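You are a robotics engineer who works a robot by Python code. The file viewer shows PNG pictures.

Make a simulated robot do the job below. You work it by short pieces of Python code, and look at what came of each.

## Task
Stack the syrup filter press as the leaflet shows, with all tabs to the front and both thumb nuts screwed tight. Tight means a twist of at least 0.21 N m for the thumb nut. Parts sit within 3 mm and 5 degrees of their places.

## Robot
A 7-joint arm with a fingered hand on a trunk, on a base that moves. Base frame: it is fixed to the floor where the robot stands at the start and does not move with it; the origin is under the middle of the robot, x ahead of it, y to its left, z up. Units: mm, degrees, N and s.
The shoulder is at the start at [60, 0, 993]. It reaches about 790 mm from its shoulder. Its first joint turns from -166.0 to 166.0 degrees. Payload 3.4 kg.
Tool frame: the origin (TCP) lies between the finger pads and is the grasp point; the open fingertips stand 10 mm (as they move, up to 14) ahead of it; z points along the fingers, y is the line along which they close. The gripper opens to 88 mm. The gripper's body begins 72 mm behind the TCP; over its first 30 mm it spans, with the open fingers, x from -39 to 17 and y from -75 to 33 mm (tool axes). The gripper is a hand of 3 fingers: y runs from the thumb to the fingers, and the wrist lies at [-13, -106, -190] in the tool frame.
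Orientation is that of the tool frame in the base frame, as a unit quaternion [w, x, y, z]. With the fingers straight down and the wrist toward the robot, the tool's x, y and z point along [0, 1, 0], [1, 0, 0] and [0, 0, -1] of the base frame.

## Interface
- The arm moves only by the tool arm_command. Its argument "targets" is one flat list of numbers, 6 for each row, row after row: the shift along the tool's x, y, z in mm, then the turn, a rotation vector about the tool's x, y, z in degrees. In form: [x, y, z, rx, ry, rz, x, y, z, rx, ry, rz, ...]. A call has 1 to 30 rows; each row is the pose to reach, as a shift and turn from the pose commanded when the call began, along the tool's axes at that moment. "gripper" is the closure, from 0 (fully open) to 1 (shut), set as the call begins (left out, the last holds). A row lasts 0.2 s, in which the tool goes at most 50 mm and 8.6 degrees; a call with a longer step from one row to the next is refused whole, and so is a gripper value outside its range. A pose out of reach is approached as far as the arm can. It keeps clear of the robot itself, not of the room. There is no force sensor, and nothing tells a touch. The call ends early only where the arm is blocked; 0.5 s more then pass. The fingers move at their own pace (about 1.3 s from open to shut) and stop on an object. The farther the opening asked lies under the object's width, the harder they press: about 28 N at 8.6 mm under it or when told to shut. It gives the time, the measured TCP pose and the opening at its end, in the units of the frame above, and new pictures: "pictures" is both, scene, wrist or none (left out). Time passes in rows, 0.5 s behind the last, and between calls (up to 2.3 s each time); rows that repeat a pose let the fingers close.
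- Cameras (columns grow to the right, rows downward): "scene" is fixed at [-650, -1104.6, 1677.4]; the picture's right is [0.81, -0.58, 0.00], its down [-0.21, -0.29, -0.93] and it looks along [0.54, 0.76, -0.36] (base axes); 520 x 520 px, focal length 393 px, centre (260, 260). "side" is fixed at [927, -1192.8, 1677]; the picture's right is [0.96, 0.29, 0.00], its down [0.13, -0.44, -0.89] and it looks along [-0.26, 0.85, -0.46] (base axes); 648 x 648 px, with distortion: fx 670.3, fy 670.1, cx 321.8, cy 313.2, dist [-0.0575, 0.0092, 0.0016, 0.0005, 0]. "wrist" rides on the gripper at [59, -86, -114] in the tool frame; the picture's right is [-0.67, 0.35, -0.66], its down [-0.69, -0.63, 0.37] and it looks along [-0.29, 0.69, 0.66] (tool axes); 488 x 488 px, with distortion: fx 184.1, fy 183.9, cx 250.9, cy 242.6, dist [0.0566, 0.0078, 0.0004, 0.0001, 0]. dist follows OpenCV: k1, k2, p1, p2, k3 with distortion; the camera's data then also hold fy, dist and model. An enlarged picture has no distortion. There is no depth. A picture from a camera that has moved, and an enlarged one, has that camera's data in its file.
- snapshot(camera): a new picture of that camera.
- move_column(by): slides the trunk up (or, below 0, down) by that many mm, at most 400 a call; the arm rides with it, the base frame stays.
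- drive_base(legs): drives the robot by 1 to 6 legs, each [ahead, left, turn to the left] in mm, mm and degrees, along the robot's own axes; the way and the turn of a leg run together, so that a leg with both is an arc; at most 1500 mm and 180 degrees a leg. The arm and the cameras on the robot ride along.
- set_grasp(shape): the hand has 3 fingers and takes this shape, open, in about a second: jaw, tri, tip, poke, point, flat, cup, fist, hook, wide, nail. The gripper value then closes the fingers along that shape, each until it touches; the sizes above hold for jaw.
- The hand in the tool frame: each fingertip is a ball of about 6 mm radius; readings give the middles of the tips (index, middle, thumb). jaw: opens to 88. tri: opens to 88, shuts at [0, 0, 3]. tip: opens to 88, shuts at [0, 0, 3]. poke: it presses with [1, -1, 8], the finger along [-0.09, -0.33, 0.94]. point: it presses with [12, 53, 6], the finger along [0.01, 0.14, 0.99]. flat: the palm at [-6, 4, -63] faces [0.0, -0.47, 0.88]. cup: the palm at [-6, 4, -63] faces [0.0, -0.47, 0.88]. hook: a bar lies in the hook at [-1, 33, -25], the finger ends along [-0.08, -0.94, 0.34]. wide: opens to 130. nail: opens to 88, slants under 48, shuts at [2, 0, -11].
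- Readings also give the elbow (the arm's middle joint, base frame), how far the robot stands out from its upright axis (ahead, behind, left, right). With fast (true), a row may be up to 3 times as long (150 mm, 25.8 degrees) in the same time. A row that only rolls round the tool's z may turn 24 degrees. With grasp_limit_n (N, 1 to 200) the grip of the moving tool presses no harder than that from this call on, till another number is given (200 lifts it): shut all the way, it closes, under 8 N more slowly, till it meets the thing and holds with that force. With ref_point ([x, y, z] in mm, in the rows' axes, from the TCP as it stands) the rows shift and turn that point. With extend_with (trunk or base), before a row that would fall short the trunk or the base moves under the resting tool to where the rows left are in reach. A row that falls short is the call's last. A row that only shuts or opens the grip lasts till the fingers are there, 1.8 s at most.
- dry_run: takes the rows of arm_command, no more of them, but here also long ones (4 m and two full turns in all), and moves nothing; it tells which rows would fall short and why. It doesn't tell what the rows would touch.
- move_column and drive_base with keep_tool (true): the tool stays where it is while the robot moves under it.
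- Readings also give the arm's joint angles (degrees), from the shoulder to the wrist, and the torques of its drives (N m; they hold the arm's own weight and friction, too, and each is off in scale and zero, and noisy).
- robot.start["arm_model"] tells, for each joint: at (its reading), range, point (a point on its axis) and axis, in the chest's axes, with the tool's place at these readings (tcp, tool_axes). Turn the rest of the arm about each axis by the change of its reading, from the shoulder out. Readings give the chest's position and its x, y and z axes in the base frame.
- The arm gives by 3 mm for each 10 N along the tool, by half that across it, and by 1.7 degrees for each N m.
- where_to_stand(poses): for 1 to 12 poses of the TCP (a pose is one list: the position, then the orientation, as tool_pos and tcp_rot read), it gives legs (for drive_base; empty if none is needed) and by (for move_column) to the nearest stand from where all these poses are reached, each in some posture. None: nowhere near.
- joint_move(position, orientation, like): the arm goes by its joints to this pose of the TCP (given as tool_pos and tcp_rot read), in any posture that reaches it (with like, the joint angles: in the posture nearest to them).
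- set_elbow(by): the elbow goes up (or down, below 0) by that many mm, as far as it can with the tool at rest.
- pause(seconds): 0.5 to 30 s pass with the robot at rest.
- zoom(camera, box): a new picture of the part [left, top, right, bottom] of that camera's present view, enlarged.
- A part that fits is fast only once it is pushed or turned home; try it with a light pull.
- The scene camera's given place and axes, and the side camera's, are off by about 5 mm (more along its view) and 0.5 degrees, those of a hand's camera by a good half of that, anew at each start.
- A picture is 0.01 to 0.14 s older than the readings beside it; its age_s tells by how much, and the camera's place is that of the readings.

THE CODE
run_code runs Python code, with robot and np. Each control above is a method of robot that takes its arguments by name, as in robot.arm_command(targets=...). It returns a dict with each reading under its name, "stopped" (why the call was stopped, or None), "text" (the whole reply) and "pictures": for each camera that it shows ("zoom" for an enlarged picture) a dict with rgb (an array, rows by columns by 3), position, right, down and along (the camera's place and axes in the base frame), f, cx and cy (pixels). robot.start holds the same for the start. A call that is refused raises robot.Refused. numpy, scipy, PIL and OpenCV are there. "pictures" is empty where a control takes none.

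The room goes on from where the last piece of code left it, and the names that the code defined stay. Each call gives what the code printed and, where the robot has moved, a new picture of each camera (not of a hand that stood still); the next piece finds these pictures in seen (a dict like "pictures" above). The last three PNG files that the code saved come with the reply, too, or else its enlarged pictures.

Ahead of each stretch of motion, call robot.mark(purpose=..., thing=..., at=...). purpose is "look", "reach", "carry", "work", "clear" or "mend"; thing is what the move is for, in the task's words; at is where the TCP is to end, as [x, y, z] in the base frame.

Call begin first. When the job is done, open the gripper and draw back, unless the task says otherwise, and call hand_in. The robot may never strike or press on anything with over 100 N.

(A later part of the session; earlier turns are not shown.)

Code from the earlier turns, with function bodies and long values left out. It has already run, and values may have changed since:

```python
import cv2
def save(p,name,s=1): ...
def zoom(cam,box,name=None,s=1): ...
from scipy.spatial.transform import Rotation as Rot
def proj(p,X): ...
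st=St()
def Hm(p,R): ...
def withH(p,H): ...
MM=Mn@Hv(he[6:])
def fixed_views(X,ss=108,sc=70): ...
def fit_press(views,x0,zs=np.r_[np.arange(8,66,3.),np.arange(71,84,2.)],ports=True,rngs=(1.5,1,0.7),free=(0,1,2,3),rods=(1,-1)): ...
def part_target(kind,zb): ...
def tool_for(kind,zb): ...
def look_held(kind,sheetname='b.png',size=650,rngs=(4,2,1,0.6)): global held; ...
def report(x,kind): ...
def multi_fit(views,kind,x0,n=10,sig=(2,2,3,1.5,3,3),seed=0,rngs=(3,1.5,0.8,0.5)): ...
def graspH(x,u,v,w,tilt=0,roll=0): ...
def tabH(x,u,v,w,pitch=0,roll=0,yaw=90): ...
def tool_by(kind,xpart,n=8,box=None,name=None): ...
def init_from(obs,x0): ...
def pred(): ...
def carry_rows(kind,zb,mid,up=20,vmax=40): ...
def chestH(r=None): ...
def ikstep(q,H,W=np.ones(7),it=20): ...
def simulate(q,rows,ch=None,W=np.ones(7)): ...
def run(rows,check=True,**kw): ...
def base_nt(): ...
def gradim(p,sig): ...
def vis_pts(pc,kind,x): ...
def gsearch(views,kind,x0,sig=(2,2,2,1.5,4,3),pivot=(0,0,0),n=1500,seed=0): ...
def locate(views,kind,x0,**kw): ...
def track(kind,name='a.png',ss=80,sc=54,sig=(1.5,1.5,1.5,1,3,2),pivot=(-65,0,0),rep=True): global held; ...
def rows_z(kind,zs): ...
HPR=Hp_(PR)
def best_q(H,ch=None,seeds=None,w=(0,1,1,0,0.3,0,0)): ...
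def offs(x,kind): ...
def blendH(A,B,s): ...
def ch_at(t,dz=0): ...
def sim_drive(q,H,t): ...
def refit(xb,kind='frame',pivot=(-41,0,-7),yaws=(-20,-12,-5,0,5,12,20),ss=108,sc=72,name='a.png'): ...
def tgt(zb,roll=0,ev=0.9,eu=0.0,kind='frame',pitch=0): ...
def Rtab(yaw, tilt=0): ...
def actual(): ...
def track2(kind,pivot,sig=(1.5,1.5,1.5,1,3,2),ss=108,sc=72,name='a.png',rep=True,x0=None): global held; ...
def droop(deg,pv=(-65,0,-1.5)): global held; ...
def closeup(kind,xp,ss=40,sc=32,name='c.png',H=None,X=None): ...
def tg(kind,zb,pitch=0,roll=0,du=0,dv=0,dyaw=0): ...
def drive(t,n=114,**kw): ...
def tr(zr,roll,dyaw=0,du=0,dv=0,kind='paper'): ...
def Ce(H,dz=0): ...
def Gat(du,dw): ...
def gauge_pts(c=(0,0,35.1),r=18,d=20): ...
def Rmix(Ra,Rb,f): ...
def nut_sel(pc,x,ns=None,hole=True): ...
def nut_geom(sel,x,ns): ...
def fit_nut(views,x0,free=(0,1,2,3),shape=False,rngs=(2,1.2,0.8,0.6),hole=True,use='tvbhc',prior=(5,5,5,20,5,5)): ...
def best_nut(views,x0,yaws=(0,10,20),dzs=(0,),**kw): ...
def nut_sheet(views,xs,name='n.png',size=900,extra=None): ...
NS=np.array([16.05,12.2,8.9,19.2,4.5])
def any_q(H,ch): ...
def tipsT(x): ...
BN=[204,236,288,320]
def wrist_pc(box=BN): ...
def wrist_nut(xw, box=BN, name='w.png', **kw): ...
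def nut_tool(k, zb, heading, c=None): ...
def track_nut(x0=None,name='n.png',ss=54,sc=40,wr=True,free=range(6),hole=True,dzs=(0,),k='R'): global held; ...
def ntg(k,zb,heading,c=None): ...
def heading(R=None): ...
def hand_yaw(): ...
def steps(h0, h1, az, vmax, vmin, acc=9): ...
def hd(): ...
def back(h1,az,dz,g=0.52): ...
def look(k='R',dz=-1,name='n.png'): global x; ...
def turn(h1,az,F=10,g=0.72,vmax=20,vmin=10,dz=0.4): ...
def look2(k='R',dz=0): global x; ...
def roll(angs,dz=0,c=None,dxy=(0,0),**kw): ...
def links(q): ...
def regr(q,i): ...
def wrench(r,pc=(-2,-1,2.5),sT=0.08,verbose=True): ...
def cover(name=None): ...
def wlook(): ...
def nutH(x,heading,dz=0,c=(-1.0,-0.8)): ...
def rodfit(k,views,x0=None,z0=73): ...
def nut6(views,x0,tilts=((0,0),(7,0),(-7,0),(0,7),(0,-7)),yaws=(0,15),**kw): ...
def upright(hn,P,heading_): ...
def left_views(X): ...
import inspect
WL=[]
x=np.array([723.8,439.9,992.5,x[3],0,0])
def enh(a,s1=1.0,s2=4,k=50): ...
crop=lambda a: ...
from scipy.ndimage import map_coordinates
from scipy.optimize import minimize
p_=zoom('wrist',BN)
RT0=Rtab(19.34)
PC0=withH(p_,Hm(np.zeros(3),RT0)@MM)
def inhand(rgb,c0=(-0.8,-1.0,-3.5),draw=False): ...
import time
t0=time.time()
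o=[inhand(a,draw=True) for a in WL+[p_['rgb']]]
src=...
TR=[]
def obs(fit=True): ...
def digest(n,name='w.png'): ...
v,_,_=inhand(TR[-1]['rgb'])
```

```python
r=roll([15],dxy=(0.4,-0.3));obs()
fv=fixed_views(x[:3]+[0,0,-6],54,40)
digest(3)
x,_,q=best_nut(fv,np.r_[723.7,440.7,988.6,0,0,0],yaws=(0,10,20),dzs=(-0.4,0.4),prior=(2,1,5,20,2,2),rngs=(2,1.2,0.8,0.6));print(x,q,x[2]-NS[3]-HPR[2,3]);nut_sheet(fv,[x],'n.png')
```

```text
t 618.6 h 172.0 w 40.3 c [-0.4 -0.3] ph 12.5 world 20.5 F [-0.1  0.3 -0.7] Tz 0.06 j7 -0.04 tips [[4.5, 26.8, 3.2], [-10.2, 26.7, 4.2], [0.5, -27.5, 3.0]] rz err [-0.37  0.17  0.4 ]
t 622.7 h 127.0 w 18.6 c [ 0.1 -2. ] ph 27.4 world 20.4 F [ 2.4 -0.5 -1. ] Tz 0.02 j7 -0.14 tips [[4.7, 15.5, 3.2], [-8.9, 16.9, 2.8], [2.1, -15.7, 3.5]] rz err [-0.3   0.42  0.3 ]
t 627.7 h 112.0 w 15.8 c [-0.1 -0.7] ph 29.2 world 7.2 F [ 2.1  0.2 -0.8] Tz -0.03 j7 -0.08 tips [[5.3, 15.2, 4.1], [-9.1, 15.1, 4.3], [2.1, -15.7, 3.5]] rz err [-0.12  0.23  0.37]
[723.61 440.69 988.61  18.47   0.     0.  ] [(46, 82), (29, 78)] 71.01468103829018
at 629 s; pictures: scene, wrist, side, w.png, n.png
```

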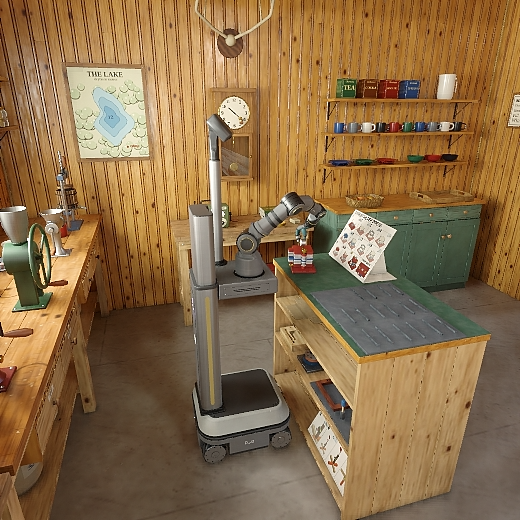

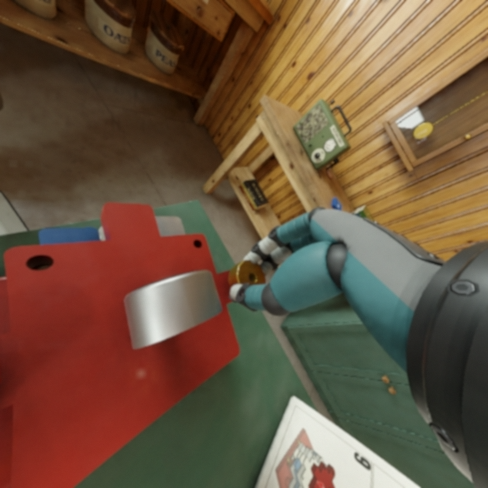

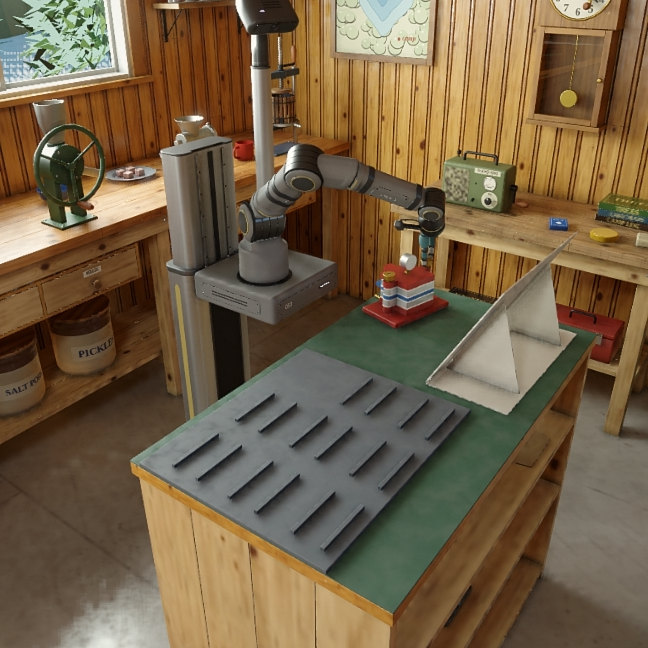

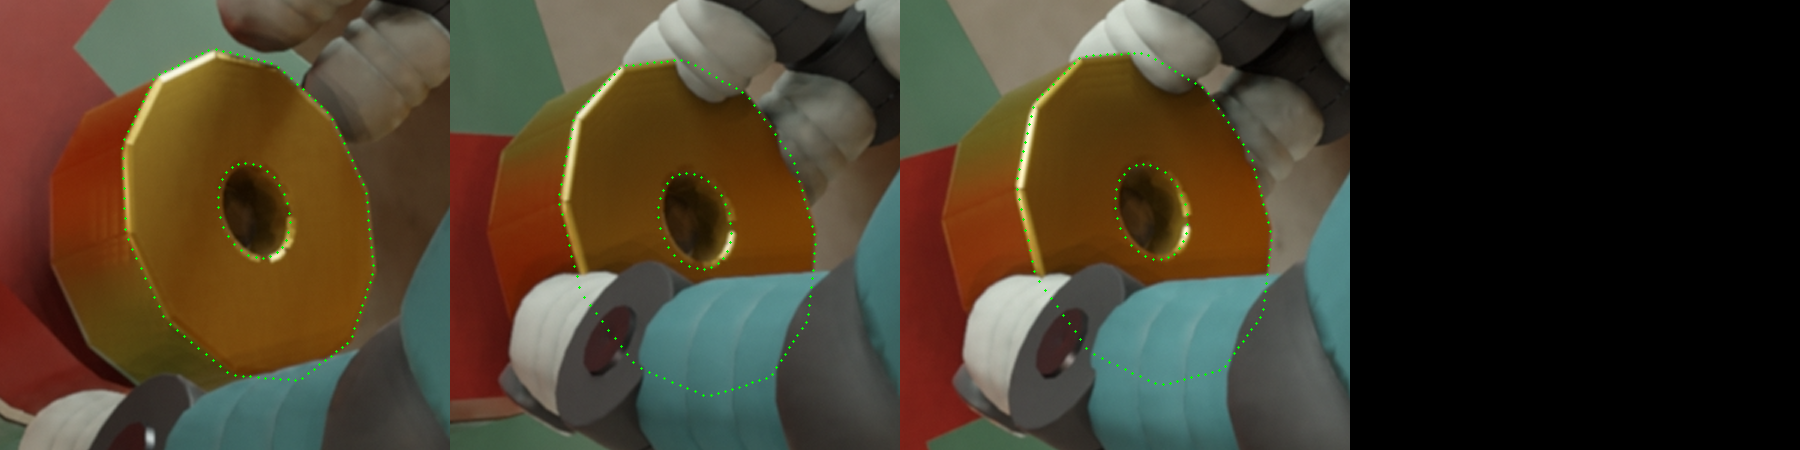

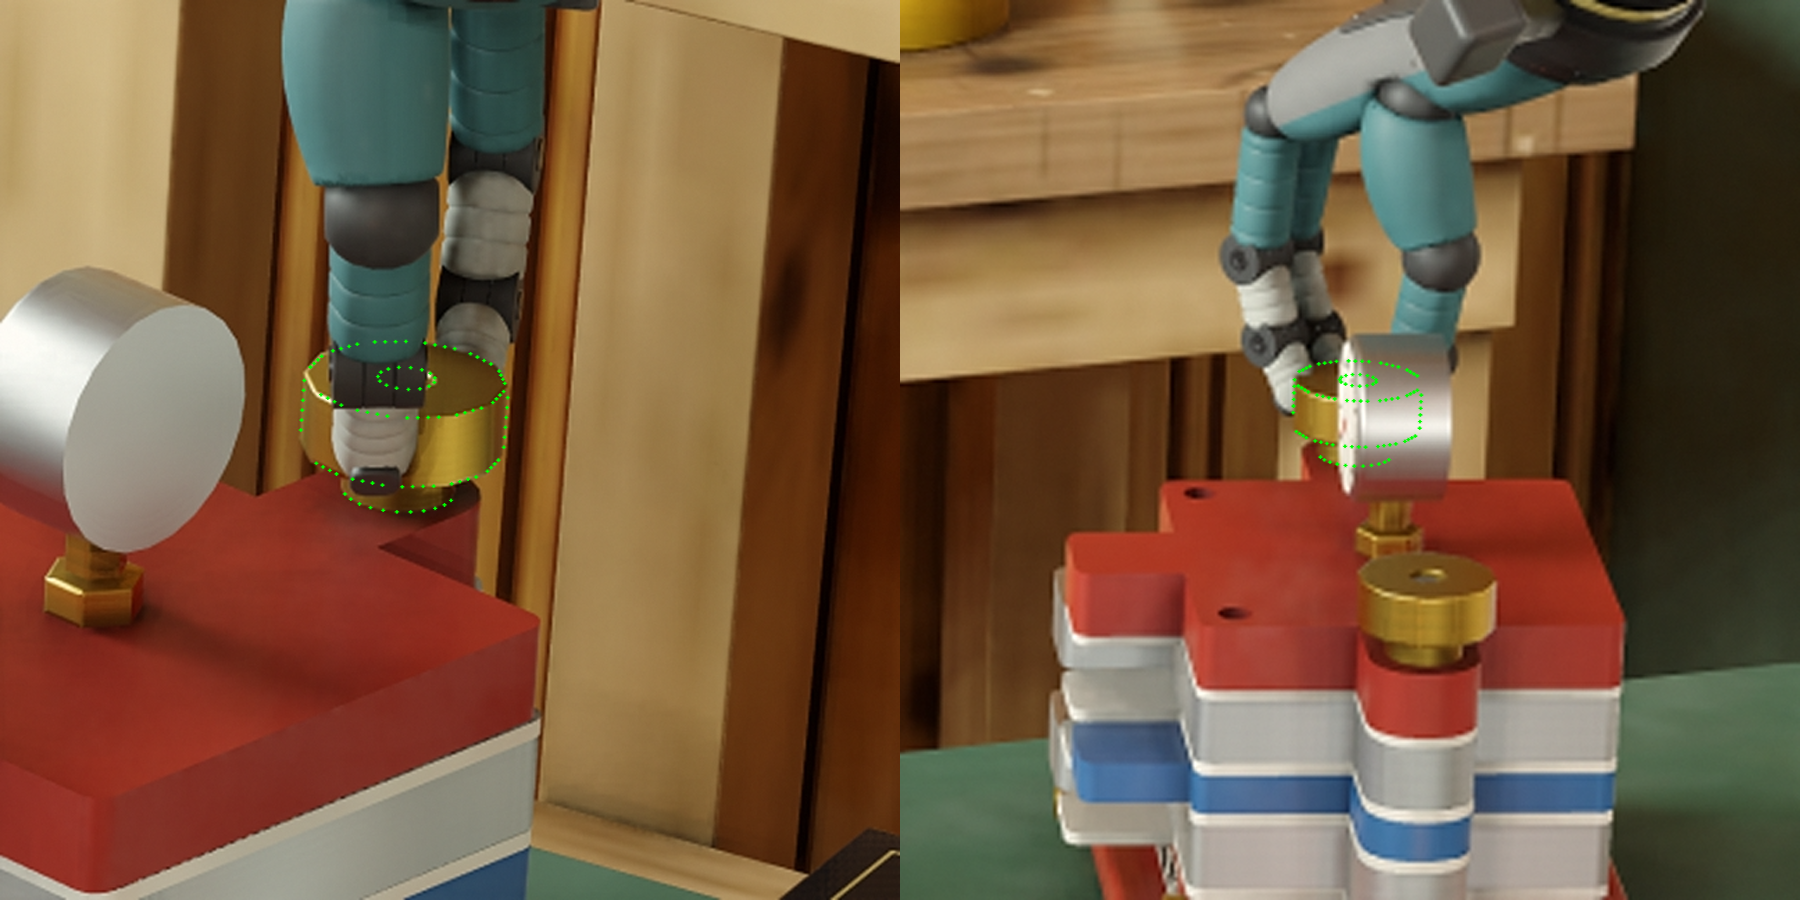

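```python
r=roll([10,25,40,50],dz=0.1);obs()
v,_,_=inhand(TR[-1]['rgb']);print(v)
if min(abs(v[3]-28.5),abs(v[3]+1.5))<4 and abs(r['fingertips'][2][0])<4.5:
    r=roll([8,18,28,38,45],dz=0.1);obs();digest(3)
else: digest(2)
```

```text
[ 0.66 -2.27 -3.47 23.47]
t 627.7 h 112.0 w 15.8 c [-0.1 -0.7] ph 29.2 world 7.2 F [ 2.1  0.2 -0.8] Tz -0.03 j7 -0.08 tips [[5.3, 15.2, 4.1], [-9.1, 15.1, 4.3], [2.1, -15.7, 3.5]] rz err [-0.12  0.23  0.37]
t 634.1 h 62.0 w 17.6 c [ 0.7 -2.3] ph 23.5 world 21.5 F [ 4.2 -2.6 -5.4] Tz 0.1 j7 -0.26 tips [[5.3, 15.2, 4.1], [-9.4, 15.3, 3.6], [1.5, -16.9, 2.1]] rz err [ 0.21 -0.09  0.46]
at 635 s; pictures: scene, wrist, side, w.png
```

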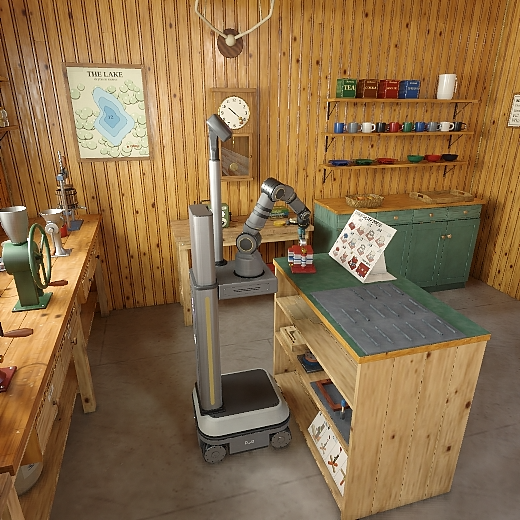

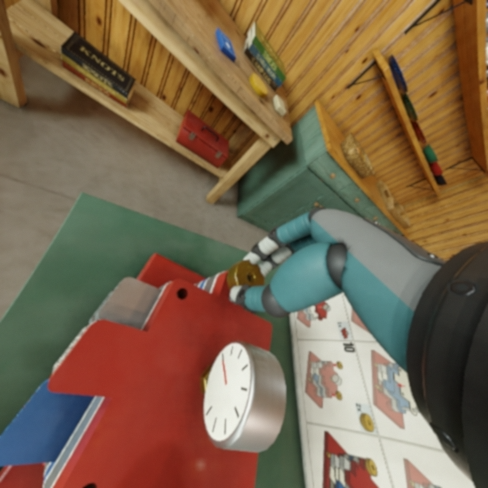

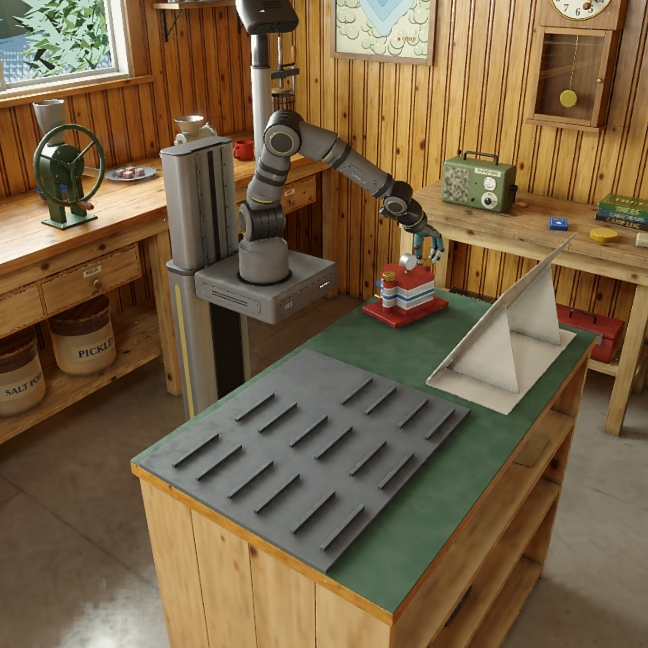

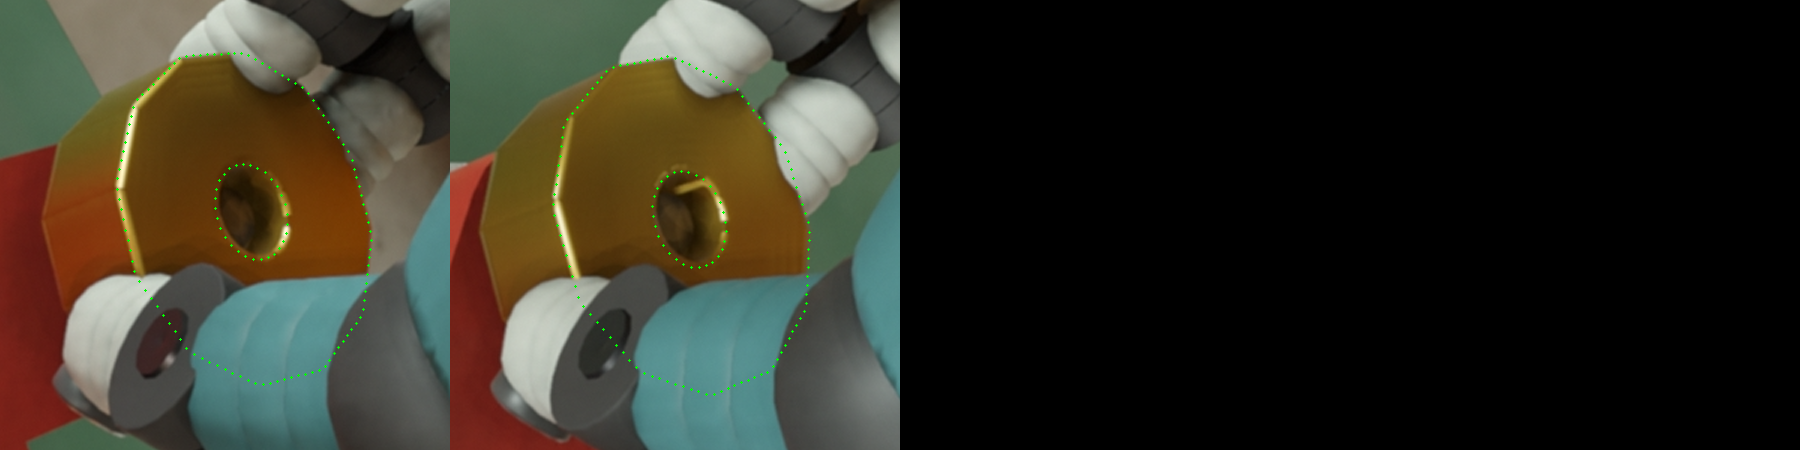

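```python
def band(rgb,v,a0=-70,a1=50):
    A=np.radians(np.arange(a0,a1,0.2));ph=np.radians(v[3]);d=(A-ph)%np.radians(30)-np.radians(15);rr=15.9*np.cos(np.radians(15))/np.cos(d)
    Z=np.linspace(1.2,11,60)
    X=np.stack([np.broadcast_to(v[0]+rr*np.cos(A),(len(Z),len(A))),np.broadcast_to(v[1]+rr*np.sin(A),(len(Z),len(A))),np.broadcast_to((v[2]+Z)[:,None],(len(Z),len(A)))],-1)
    uv=proj(PC0,X.reshape(-1,3)@RT0.T).reshape(len(Z),len(A),2).astype(np.float32)
    return cv2.remap(rgb,uv[...,0],uv[...,1],cv2.INTER_CUBIC)
def bande(o):
    b=band(o['rgb'],o['v']);g=np.log(b.astype(np.float32).sum(2)+10);e=cv2.GaussianBlur(g,(0,0),sigmaX=2,sigmaY=8)-cv2.GaussianBlur(g,(0,0),sigmaX=12,sigmaY=8)
    return np.vstack([b,np.repeat(np.clip(128+e*4000,0,255).astype(np.uint8)[...,None],3,2),np.zeros((6,b.shape[1],3),np.uint8)])
save(cv2.resize(np.vstack([bande(o) for o in TR]),None,fx=2,fy=2),'e.png')
```

```text
at 635 s; pictures: e.png
```

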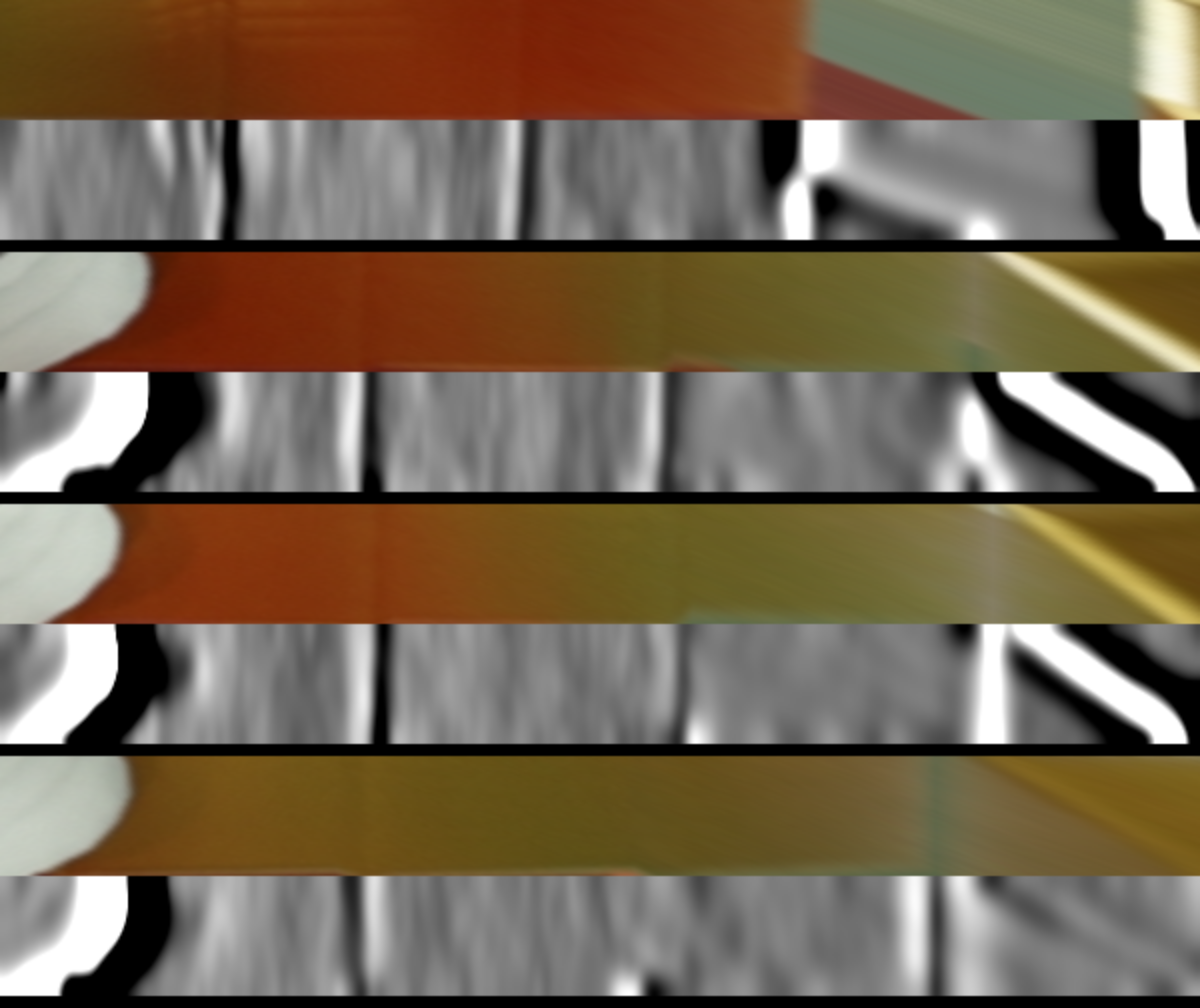

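```python
r=roll([8,17,27,37,45],dz=0.1,dxy=(0.4,-0.5));obs()
digest(2)
fv=fixed_views(x[:3]+[0,0,-6],54,40)
def nutz(fv,x):
    x,_,q=best_nut(fv[:1],np.r_[x[0],440.7,x[2],0,0,0],yaws=(0,10,20),dzs=(-0.4,0.2),free=(0,2,3),prior=(2,1,5,20,2,2),rngs=(2,1.2,0.8,0.6,0.4));print('side fit',x,q,'underside',round(x[2]-NS[3]-HPR[2,3],2));nut_sheet(fv,[x],'n.png');return x
x=nutz(fv,x)
```

```text
t 634.1 h 62.0 w 17.6 c [ 0.7 -2.3] ph 23.5 world 21.5 F [ 4.2 -2.6 -5.4] Tz 0.1 j7 -0.26 tips [[5.3, 15.2, 4.1], [-9.4, 15.3, 3.6], [1.5, -16.9, 2.1]] rz err [ 0.21 -0.09  0.46]
t 639.8 h 17.0 w 17.3 c [-0.2 -1.9] ph 28.0 world 11.0 F [ 2.2  0.1 -1.4] Tz 0.04 j7 -0.16 tips [[5.3, 15.2, 4.1], [-11.0, 14.6, 4.3], [0.7, -17.0, 2.7]] rz err [-0.08  0.08  0.25]
side fit [723.83 440.7  988.01  -7.19   0.     0.  ] [(60, 82)] underside 70.41
at 643 s; pictures: scene, wrist, side, w.png, n.png
```

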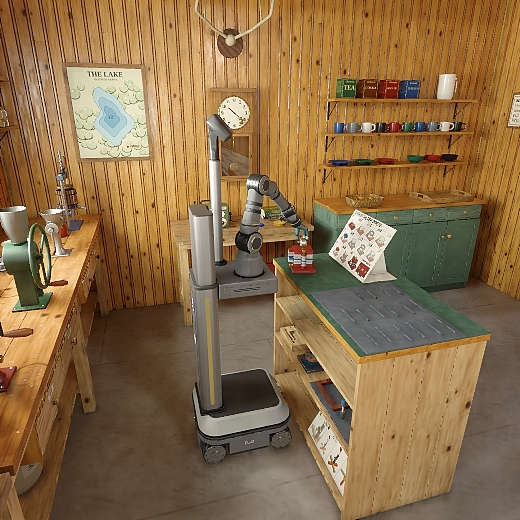

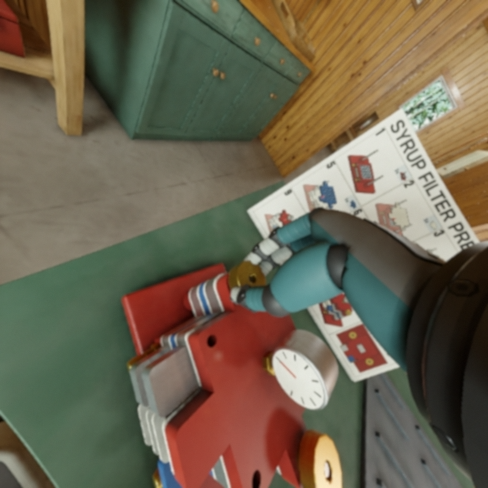

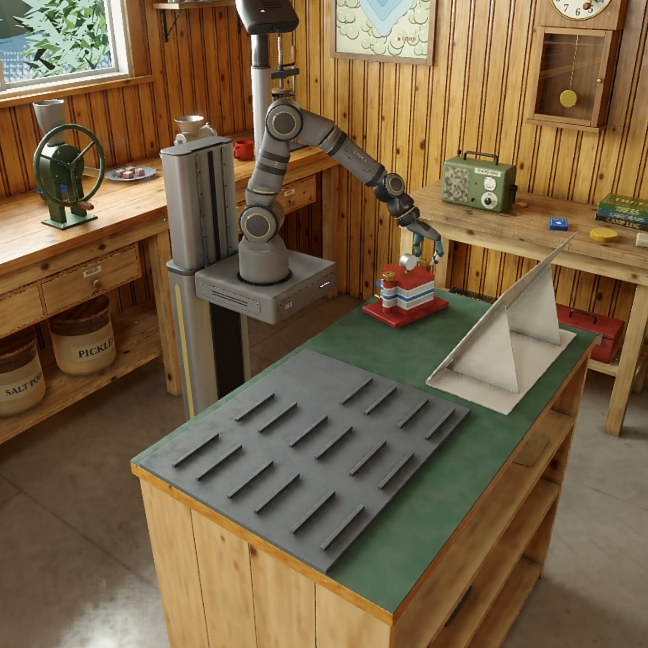

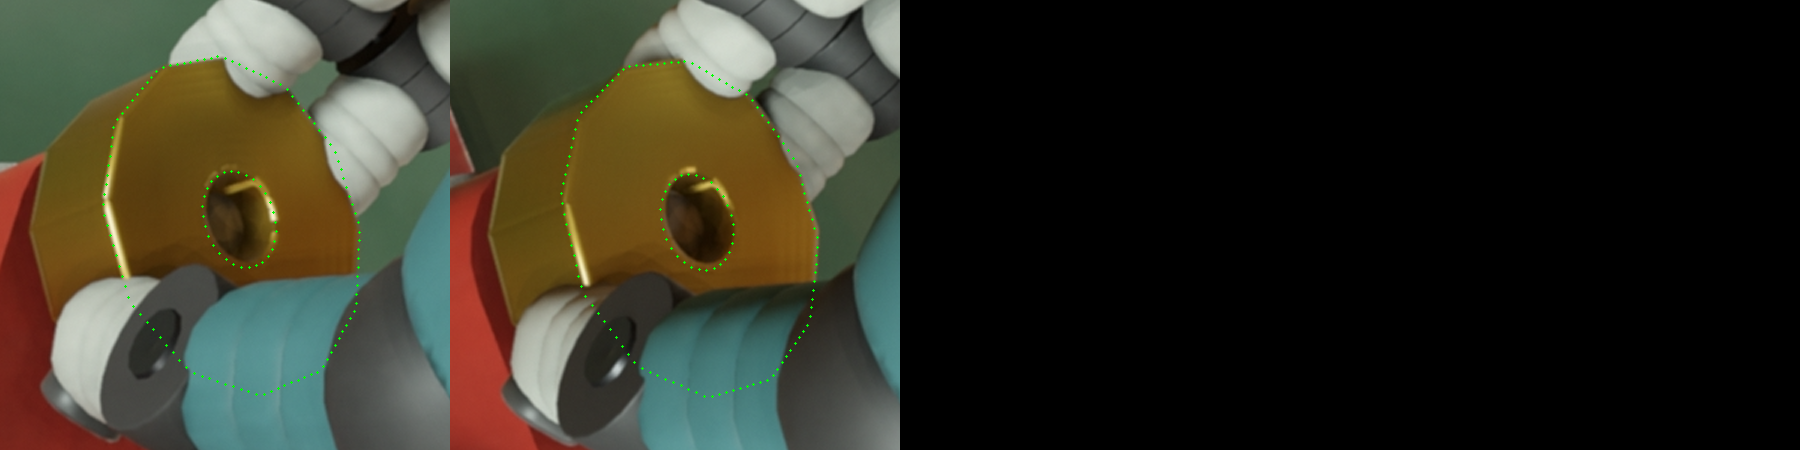

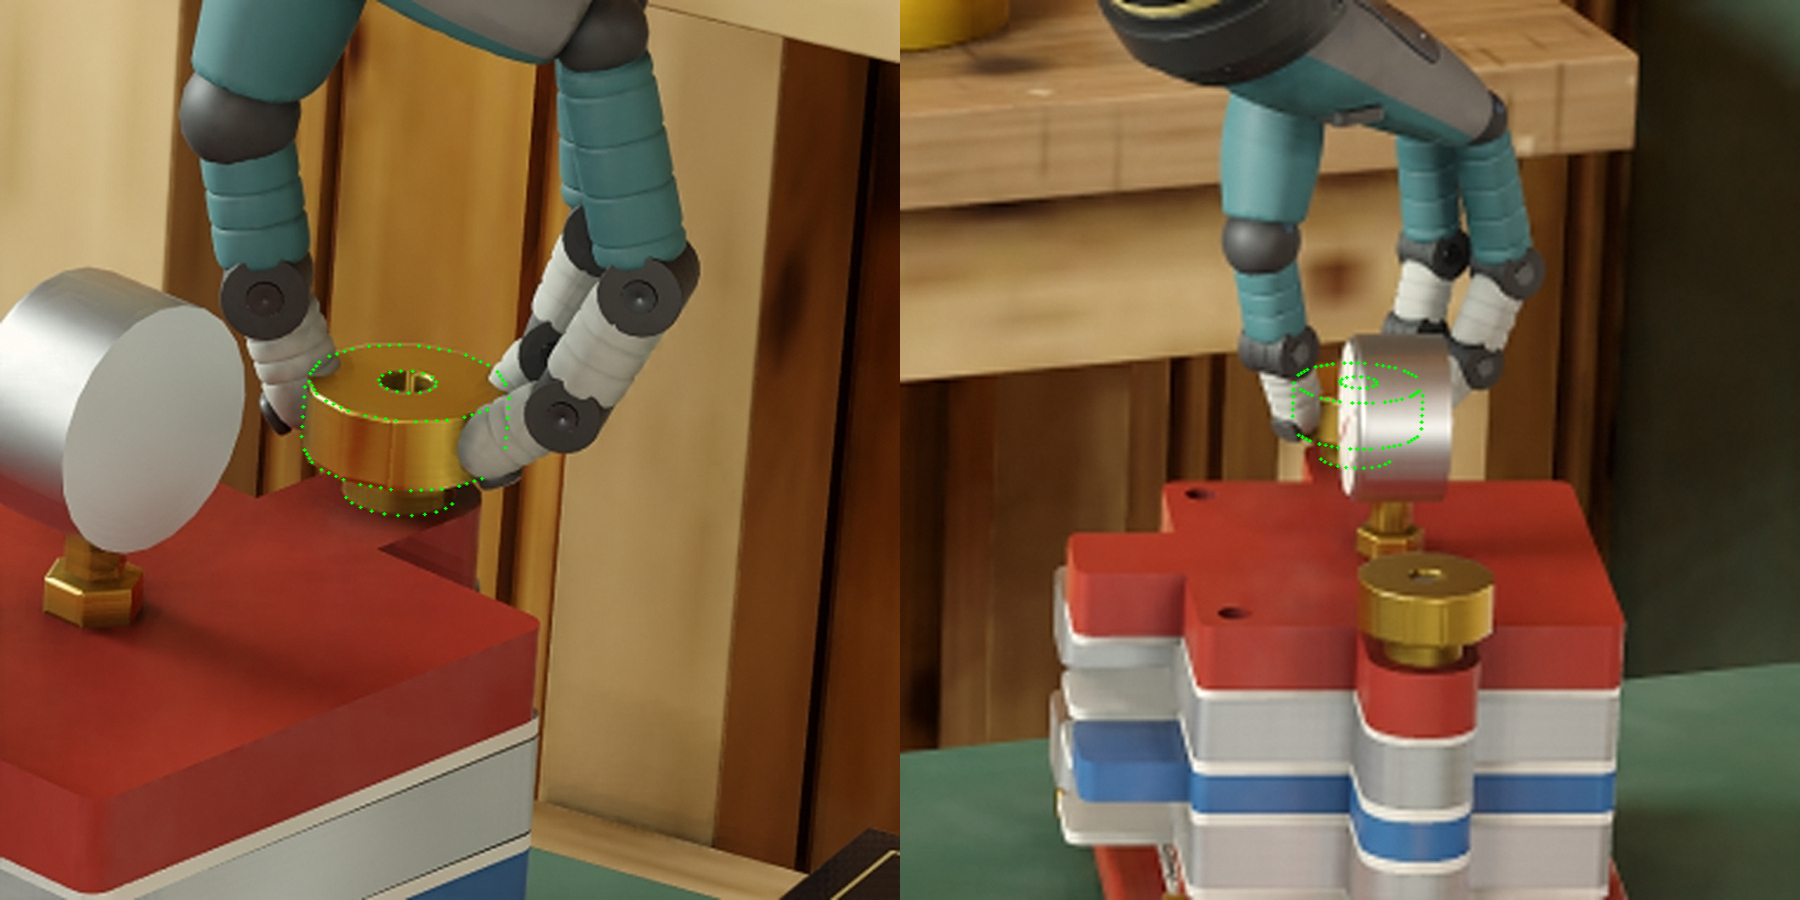

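```python
n=1
for seg in ([9,20,33,45],[10,25,37,45],[12,28,42]):
    r=roll(seg,dz=0.15);obs();n+=1
    v,_,_=inhand(TR[-1]['rgb'])
    if min(abs(v[3]-27),abs(v[3]+3))>5 or abs(r['fingertips'][2][0])>4.5 or r['grip_width']<13: break
fv=fixed_views(x[:3]+[0,0,-6],54,40)
digest(n);x=nutz(fv,x)
```

```text
t 639.8 h 17.0 w 17.3 c [-0.2 -1.9] ph 28.0 world 11.0 F [ 2.2  0.1 -1.4] Tz 0.04 j7 -0.16 tips [[5.3, 15.2, 4.1], [-11.0, 14.6, 4.3], [0.7, -17.0, 2.7]] rz err [-0.08  0.08  0.25]
t 648.0 h -28.0 w 12.2 c [ 0.9 -1.2] ph 28.3 world 26.3 F [-0.6  0.2  1.4] Tz -0.1 j7 0.08 tips [[6.8, 14.5, 3.3], [-9.5, 14.9, 4.3], [-0.4, -17.0, 4.1]] rz err [ 0.3  -0.13  0.21]
side fit [723.79 440.7  987.91  29.11   0.     0.  ] [(59, 82)] underside 70.32
at 651 s; pictures: scene, wrist, side, w.png, n.png
```

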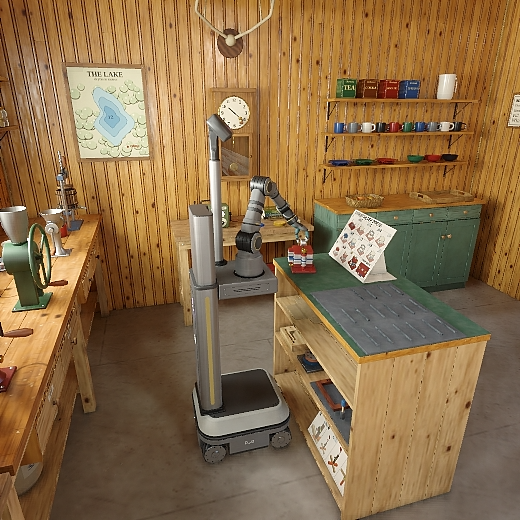

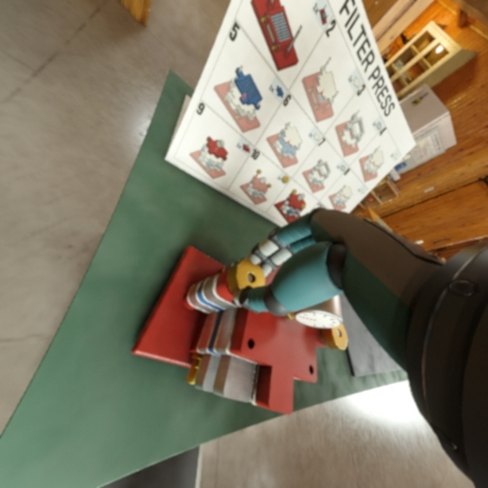

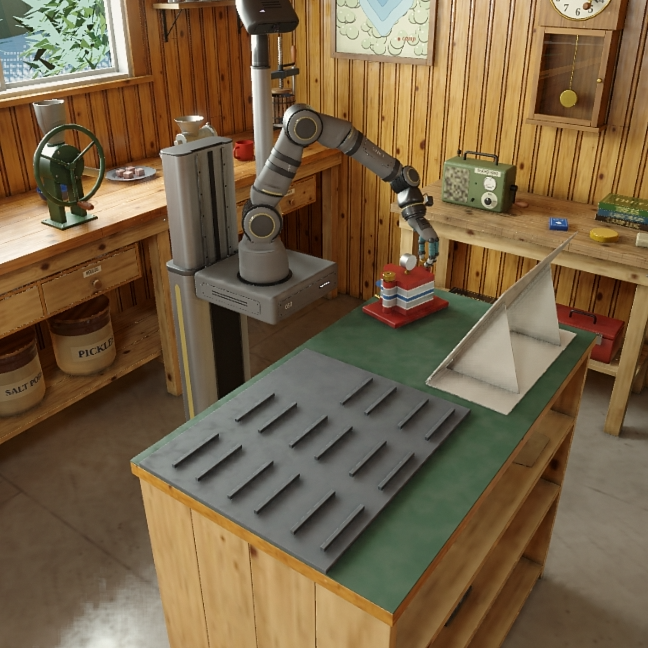

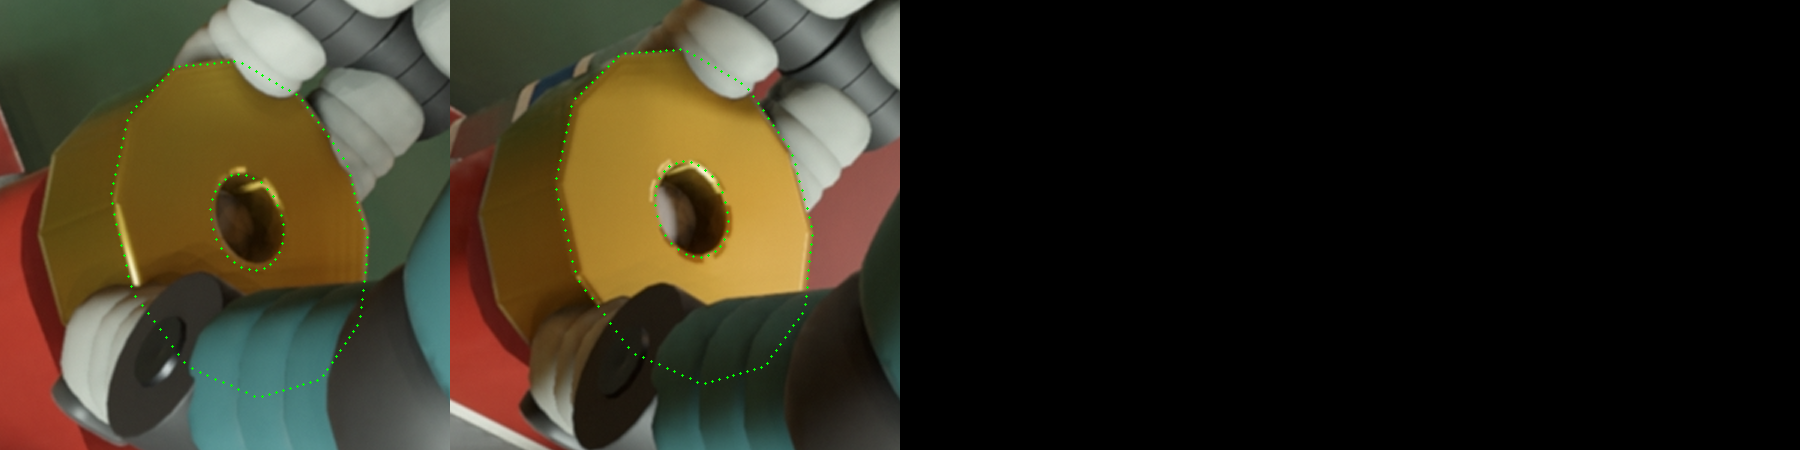

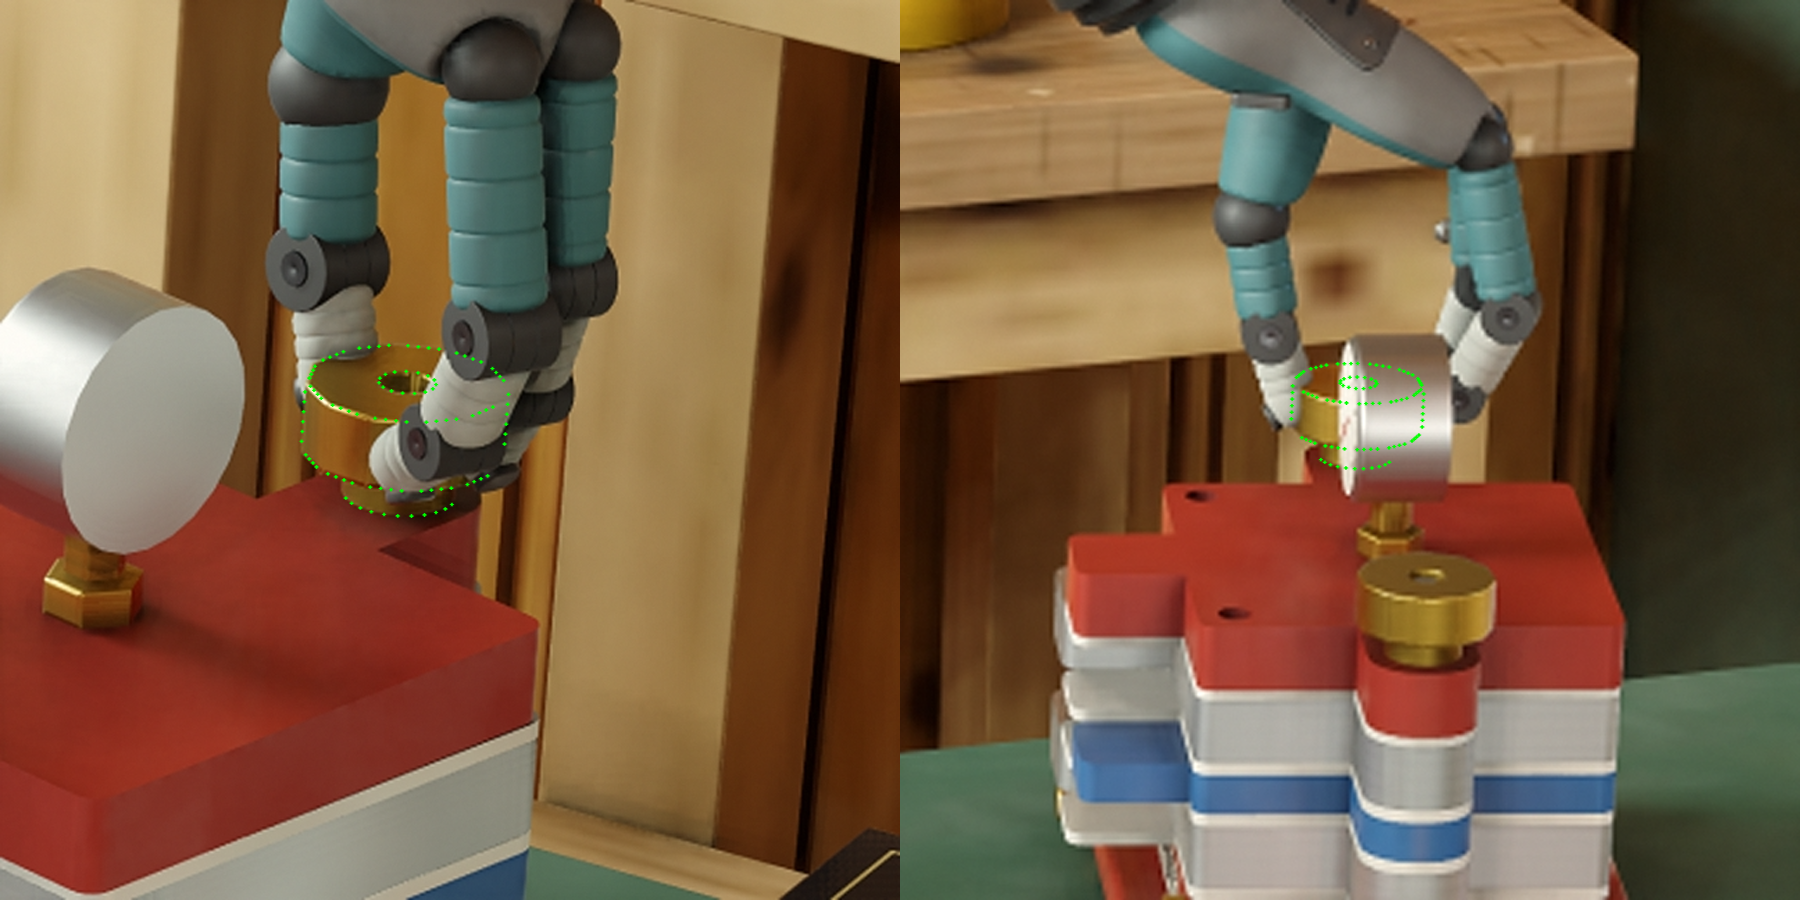

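```python
n=1
for seg in ([10,25,37,45],[12,28,42]):
    r=roll(seg,dz=0.15);obs();n+=1
    v,_,_=inhand(TR[-1]['rgb'])
    if min(abs(v[3]-27),abs(v[3]+3))>5 or abs(r['fingertips'][2][0])>4.5: break
fv=fixed_views(x[:3]+[0,0,-6],54,40)
digest(n);x=nutz(fv,x)
```

```text
t 648.0 h -28.0 w 12.2 c [ 0.9 -1.2] ph 28.3 world 26.3 F [-0.6  0.2  1.4] Tz -0.1 j7 0.08 tips [[6.8, 14.5, 3.3], [-9.5, 14.9, 4.3], [-0.4, -17.0, 4.1]] rz err [ 0.3  -0.13  0.21]
t 655.4 h -73.0 w 13.9 c [ 1.2 -2.2] ph 26.3 world 9.3 F [-1.9 -0.6  1.6] Tz -0.02 j7 0.11 tips [[4.0, 15.7, 3.2], [-9.5, 14.9, 4.3], [-2.3, -17.3, 2.9]] rz err [-0.01 -0.34  0.3 ]
t 659.1 h -115.0 w 12.2 c [ 1.2 -2.3] ph 22.2 world 17.2 F [-2.2 -0.3 -1. ] Tz 0.03 j7 0.07 tips [[5.2, 14.1, 3.8], [-9.8, 13.9, 3.6], [-2.3, -17.3, 2.9]] rz err [-0.24 -0.28  0.07]
side fit [724.02 440.7  987.57  21.63   0.     0.  ] [(56, 86)] underside 69.97
at 662 s; pictures: scene, wrist, side, w.png, n.png
```

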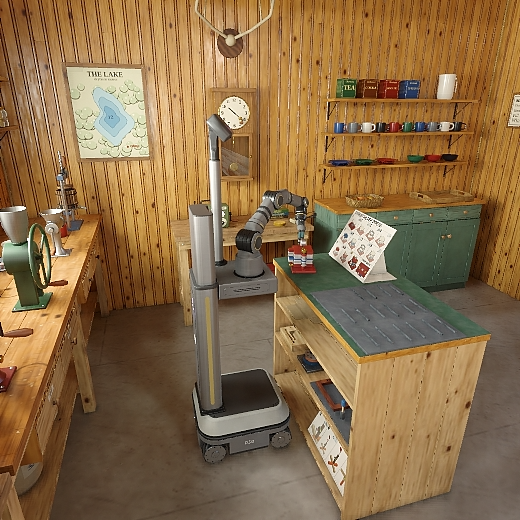

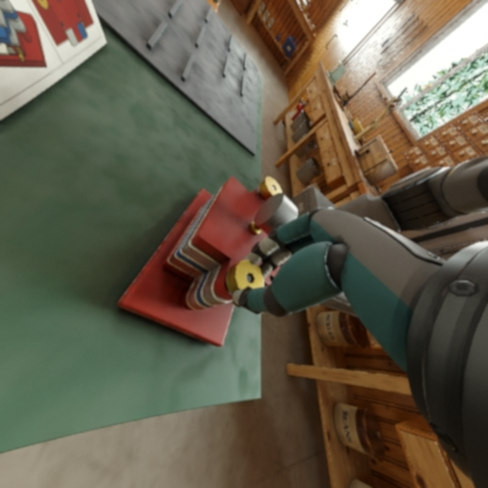

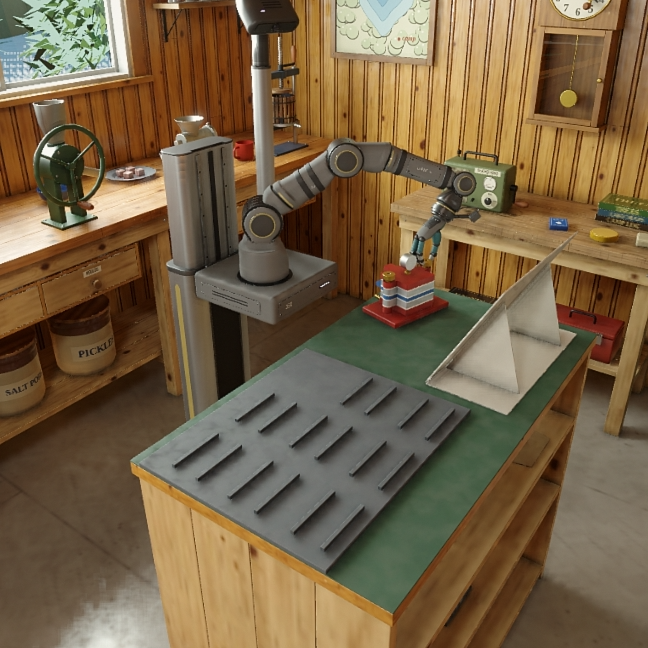

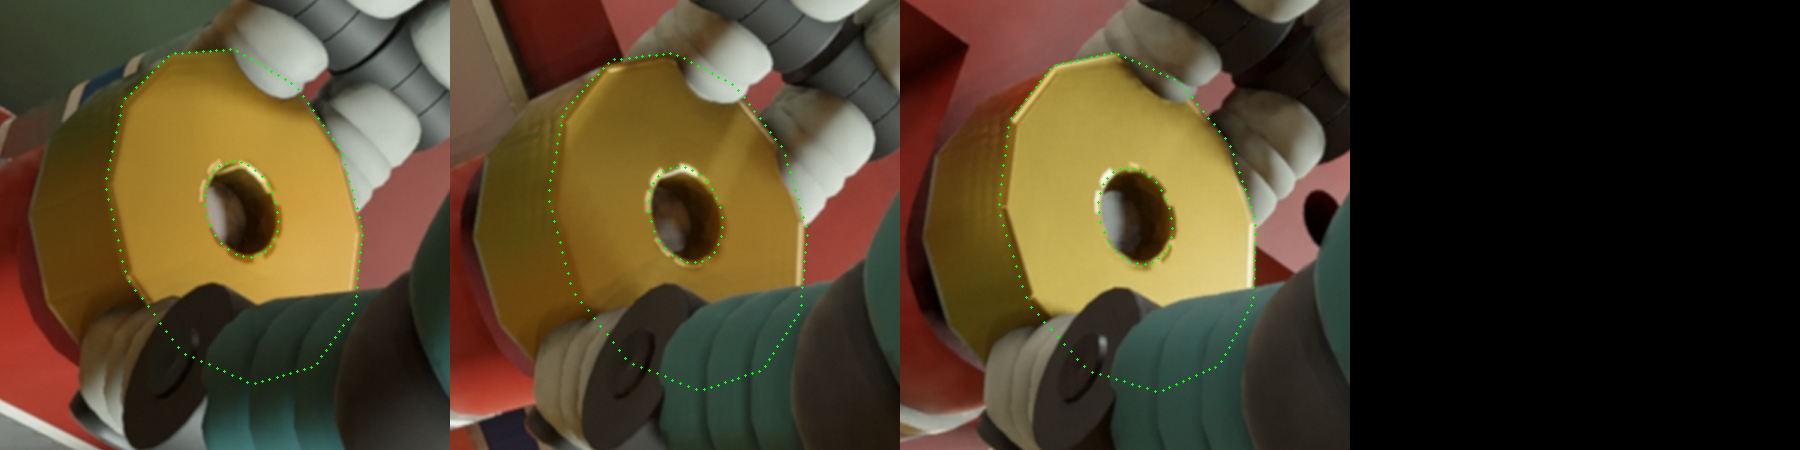

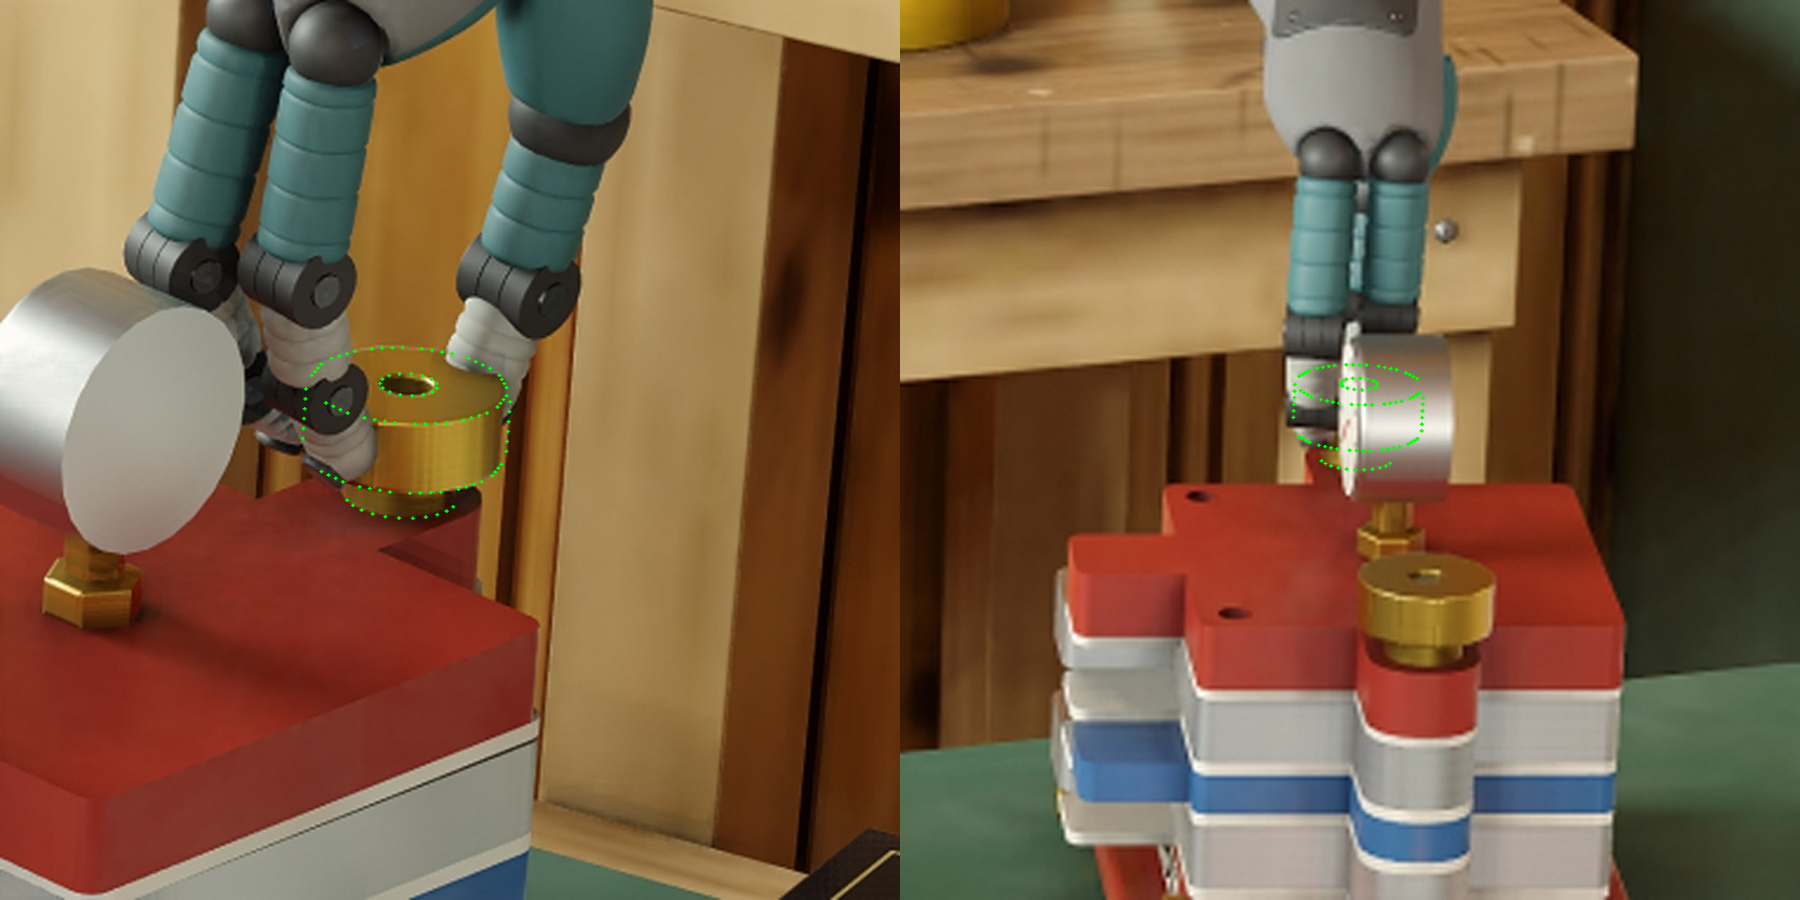

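```python
r=back(172,32,0.0);obs();digest(1)
fv=fixed_views(x[:3]+[0,0,-6],54,40);x=nutz(fv,x)
```

```text
t 670.8 h 172.0 w 41.4 c [ 0.2 -2.8] ph 10.9 world 18.9 F [-0.1  0.1 -0.5] Tz 0.01 j7 0.03 tips [[4.2, 27.7, 3.6], [-9.6, 27.1, 4.4], [0.1, -27.3, 2.2]] rz err [-0.06  0.1   0.24]
side fit [723.76 440.7  987.45   5.27   0.     0.  ] [(68, 78)] underside 69.85
at 674 s; pictures: scene, wrist, side, w.png, n.png
```

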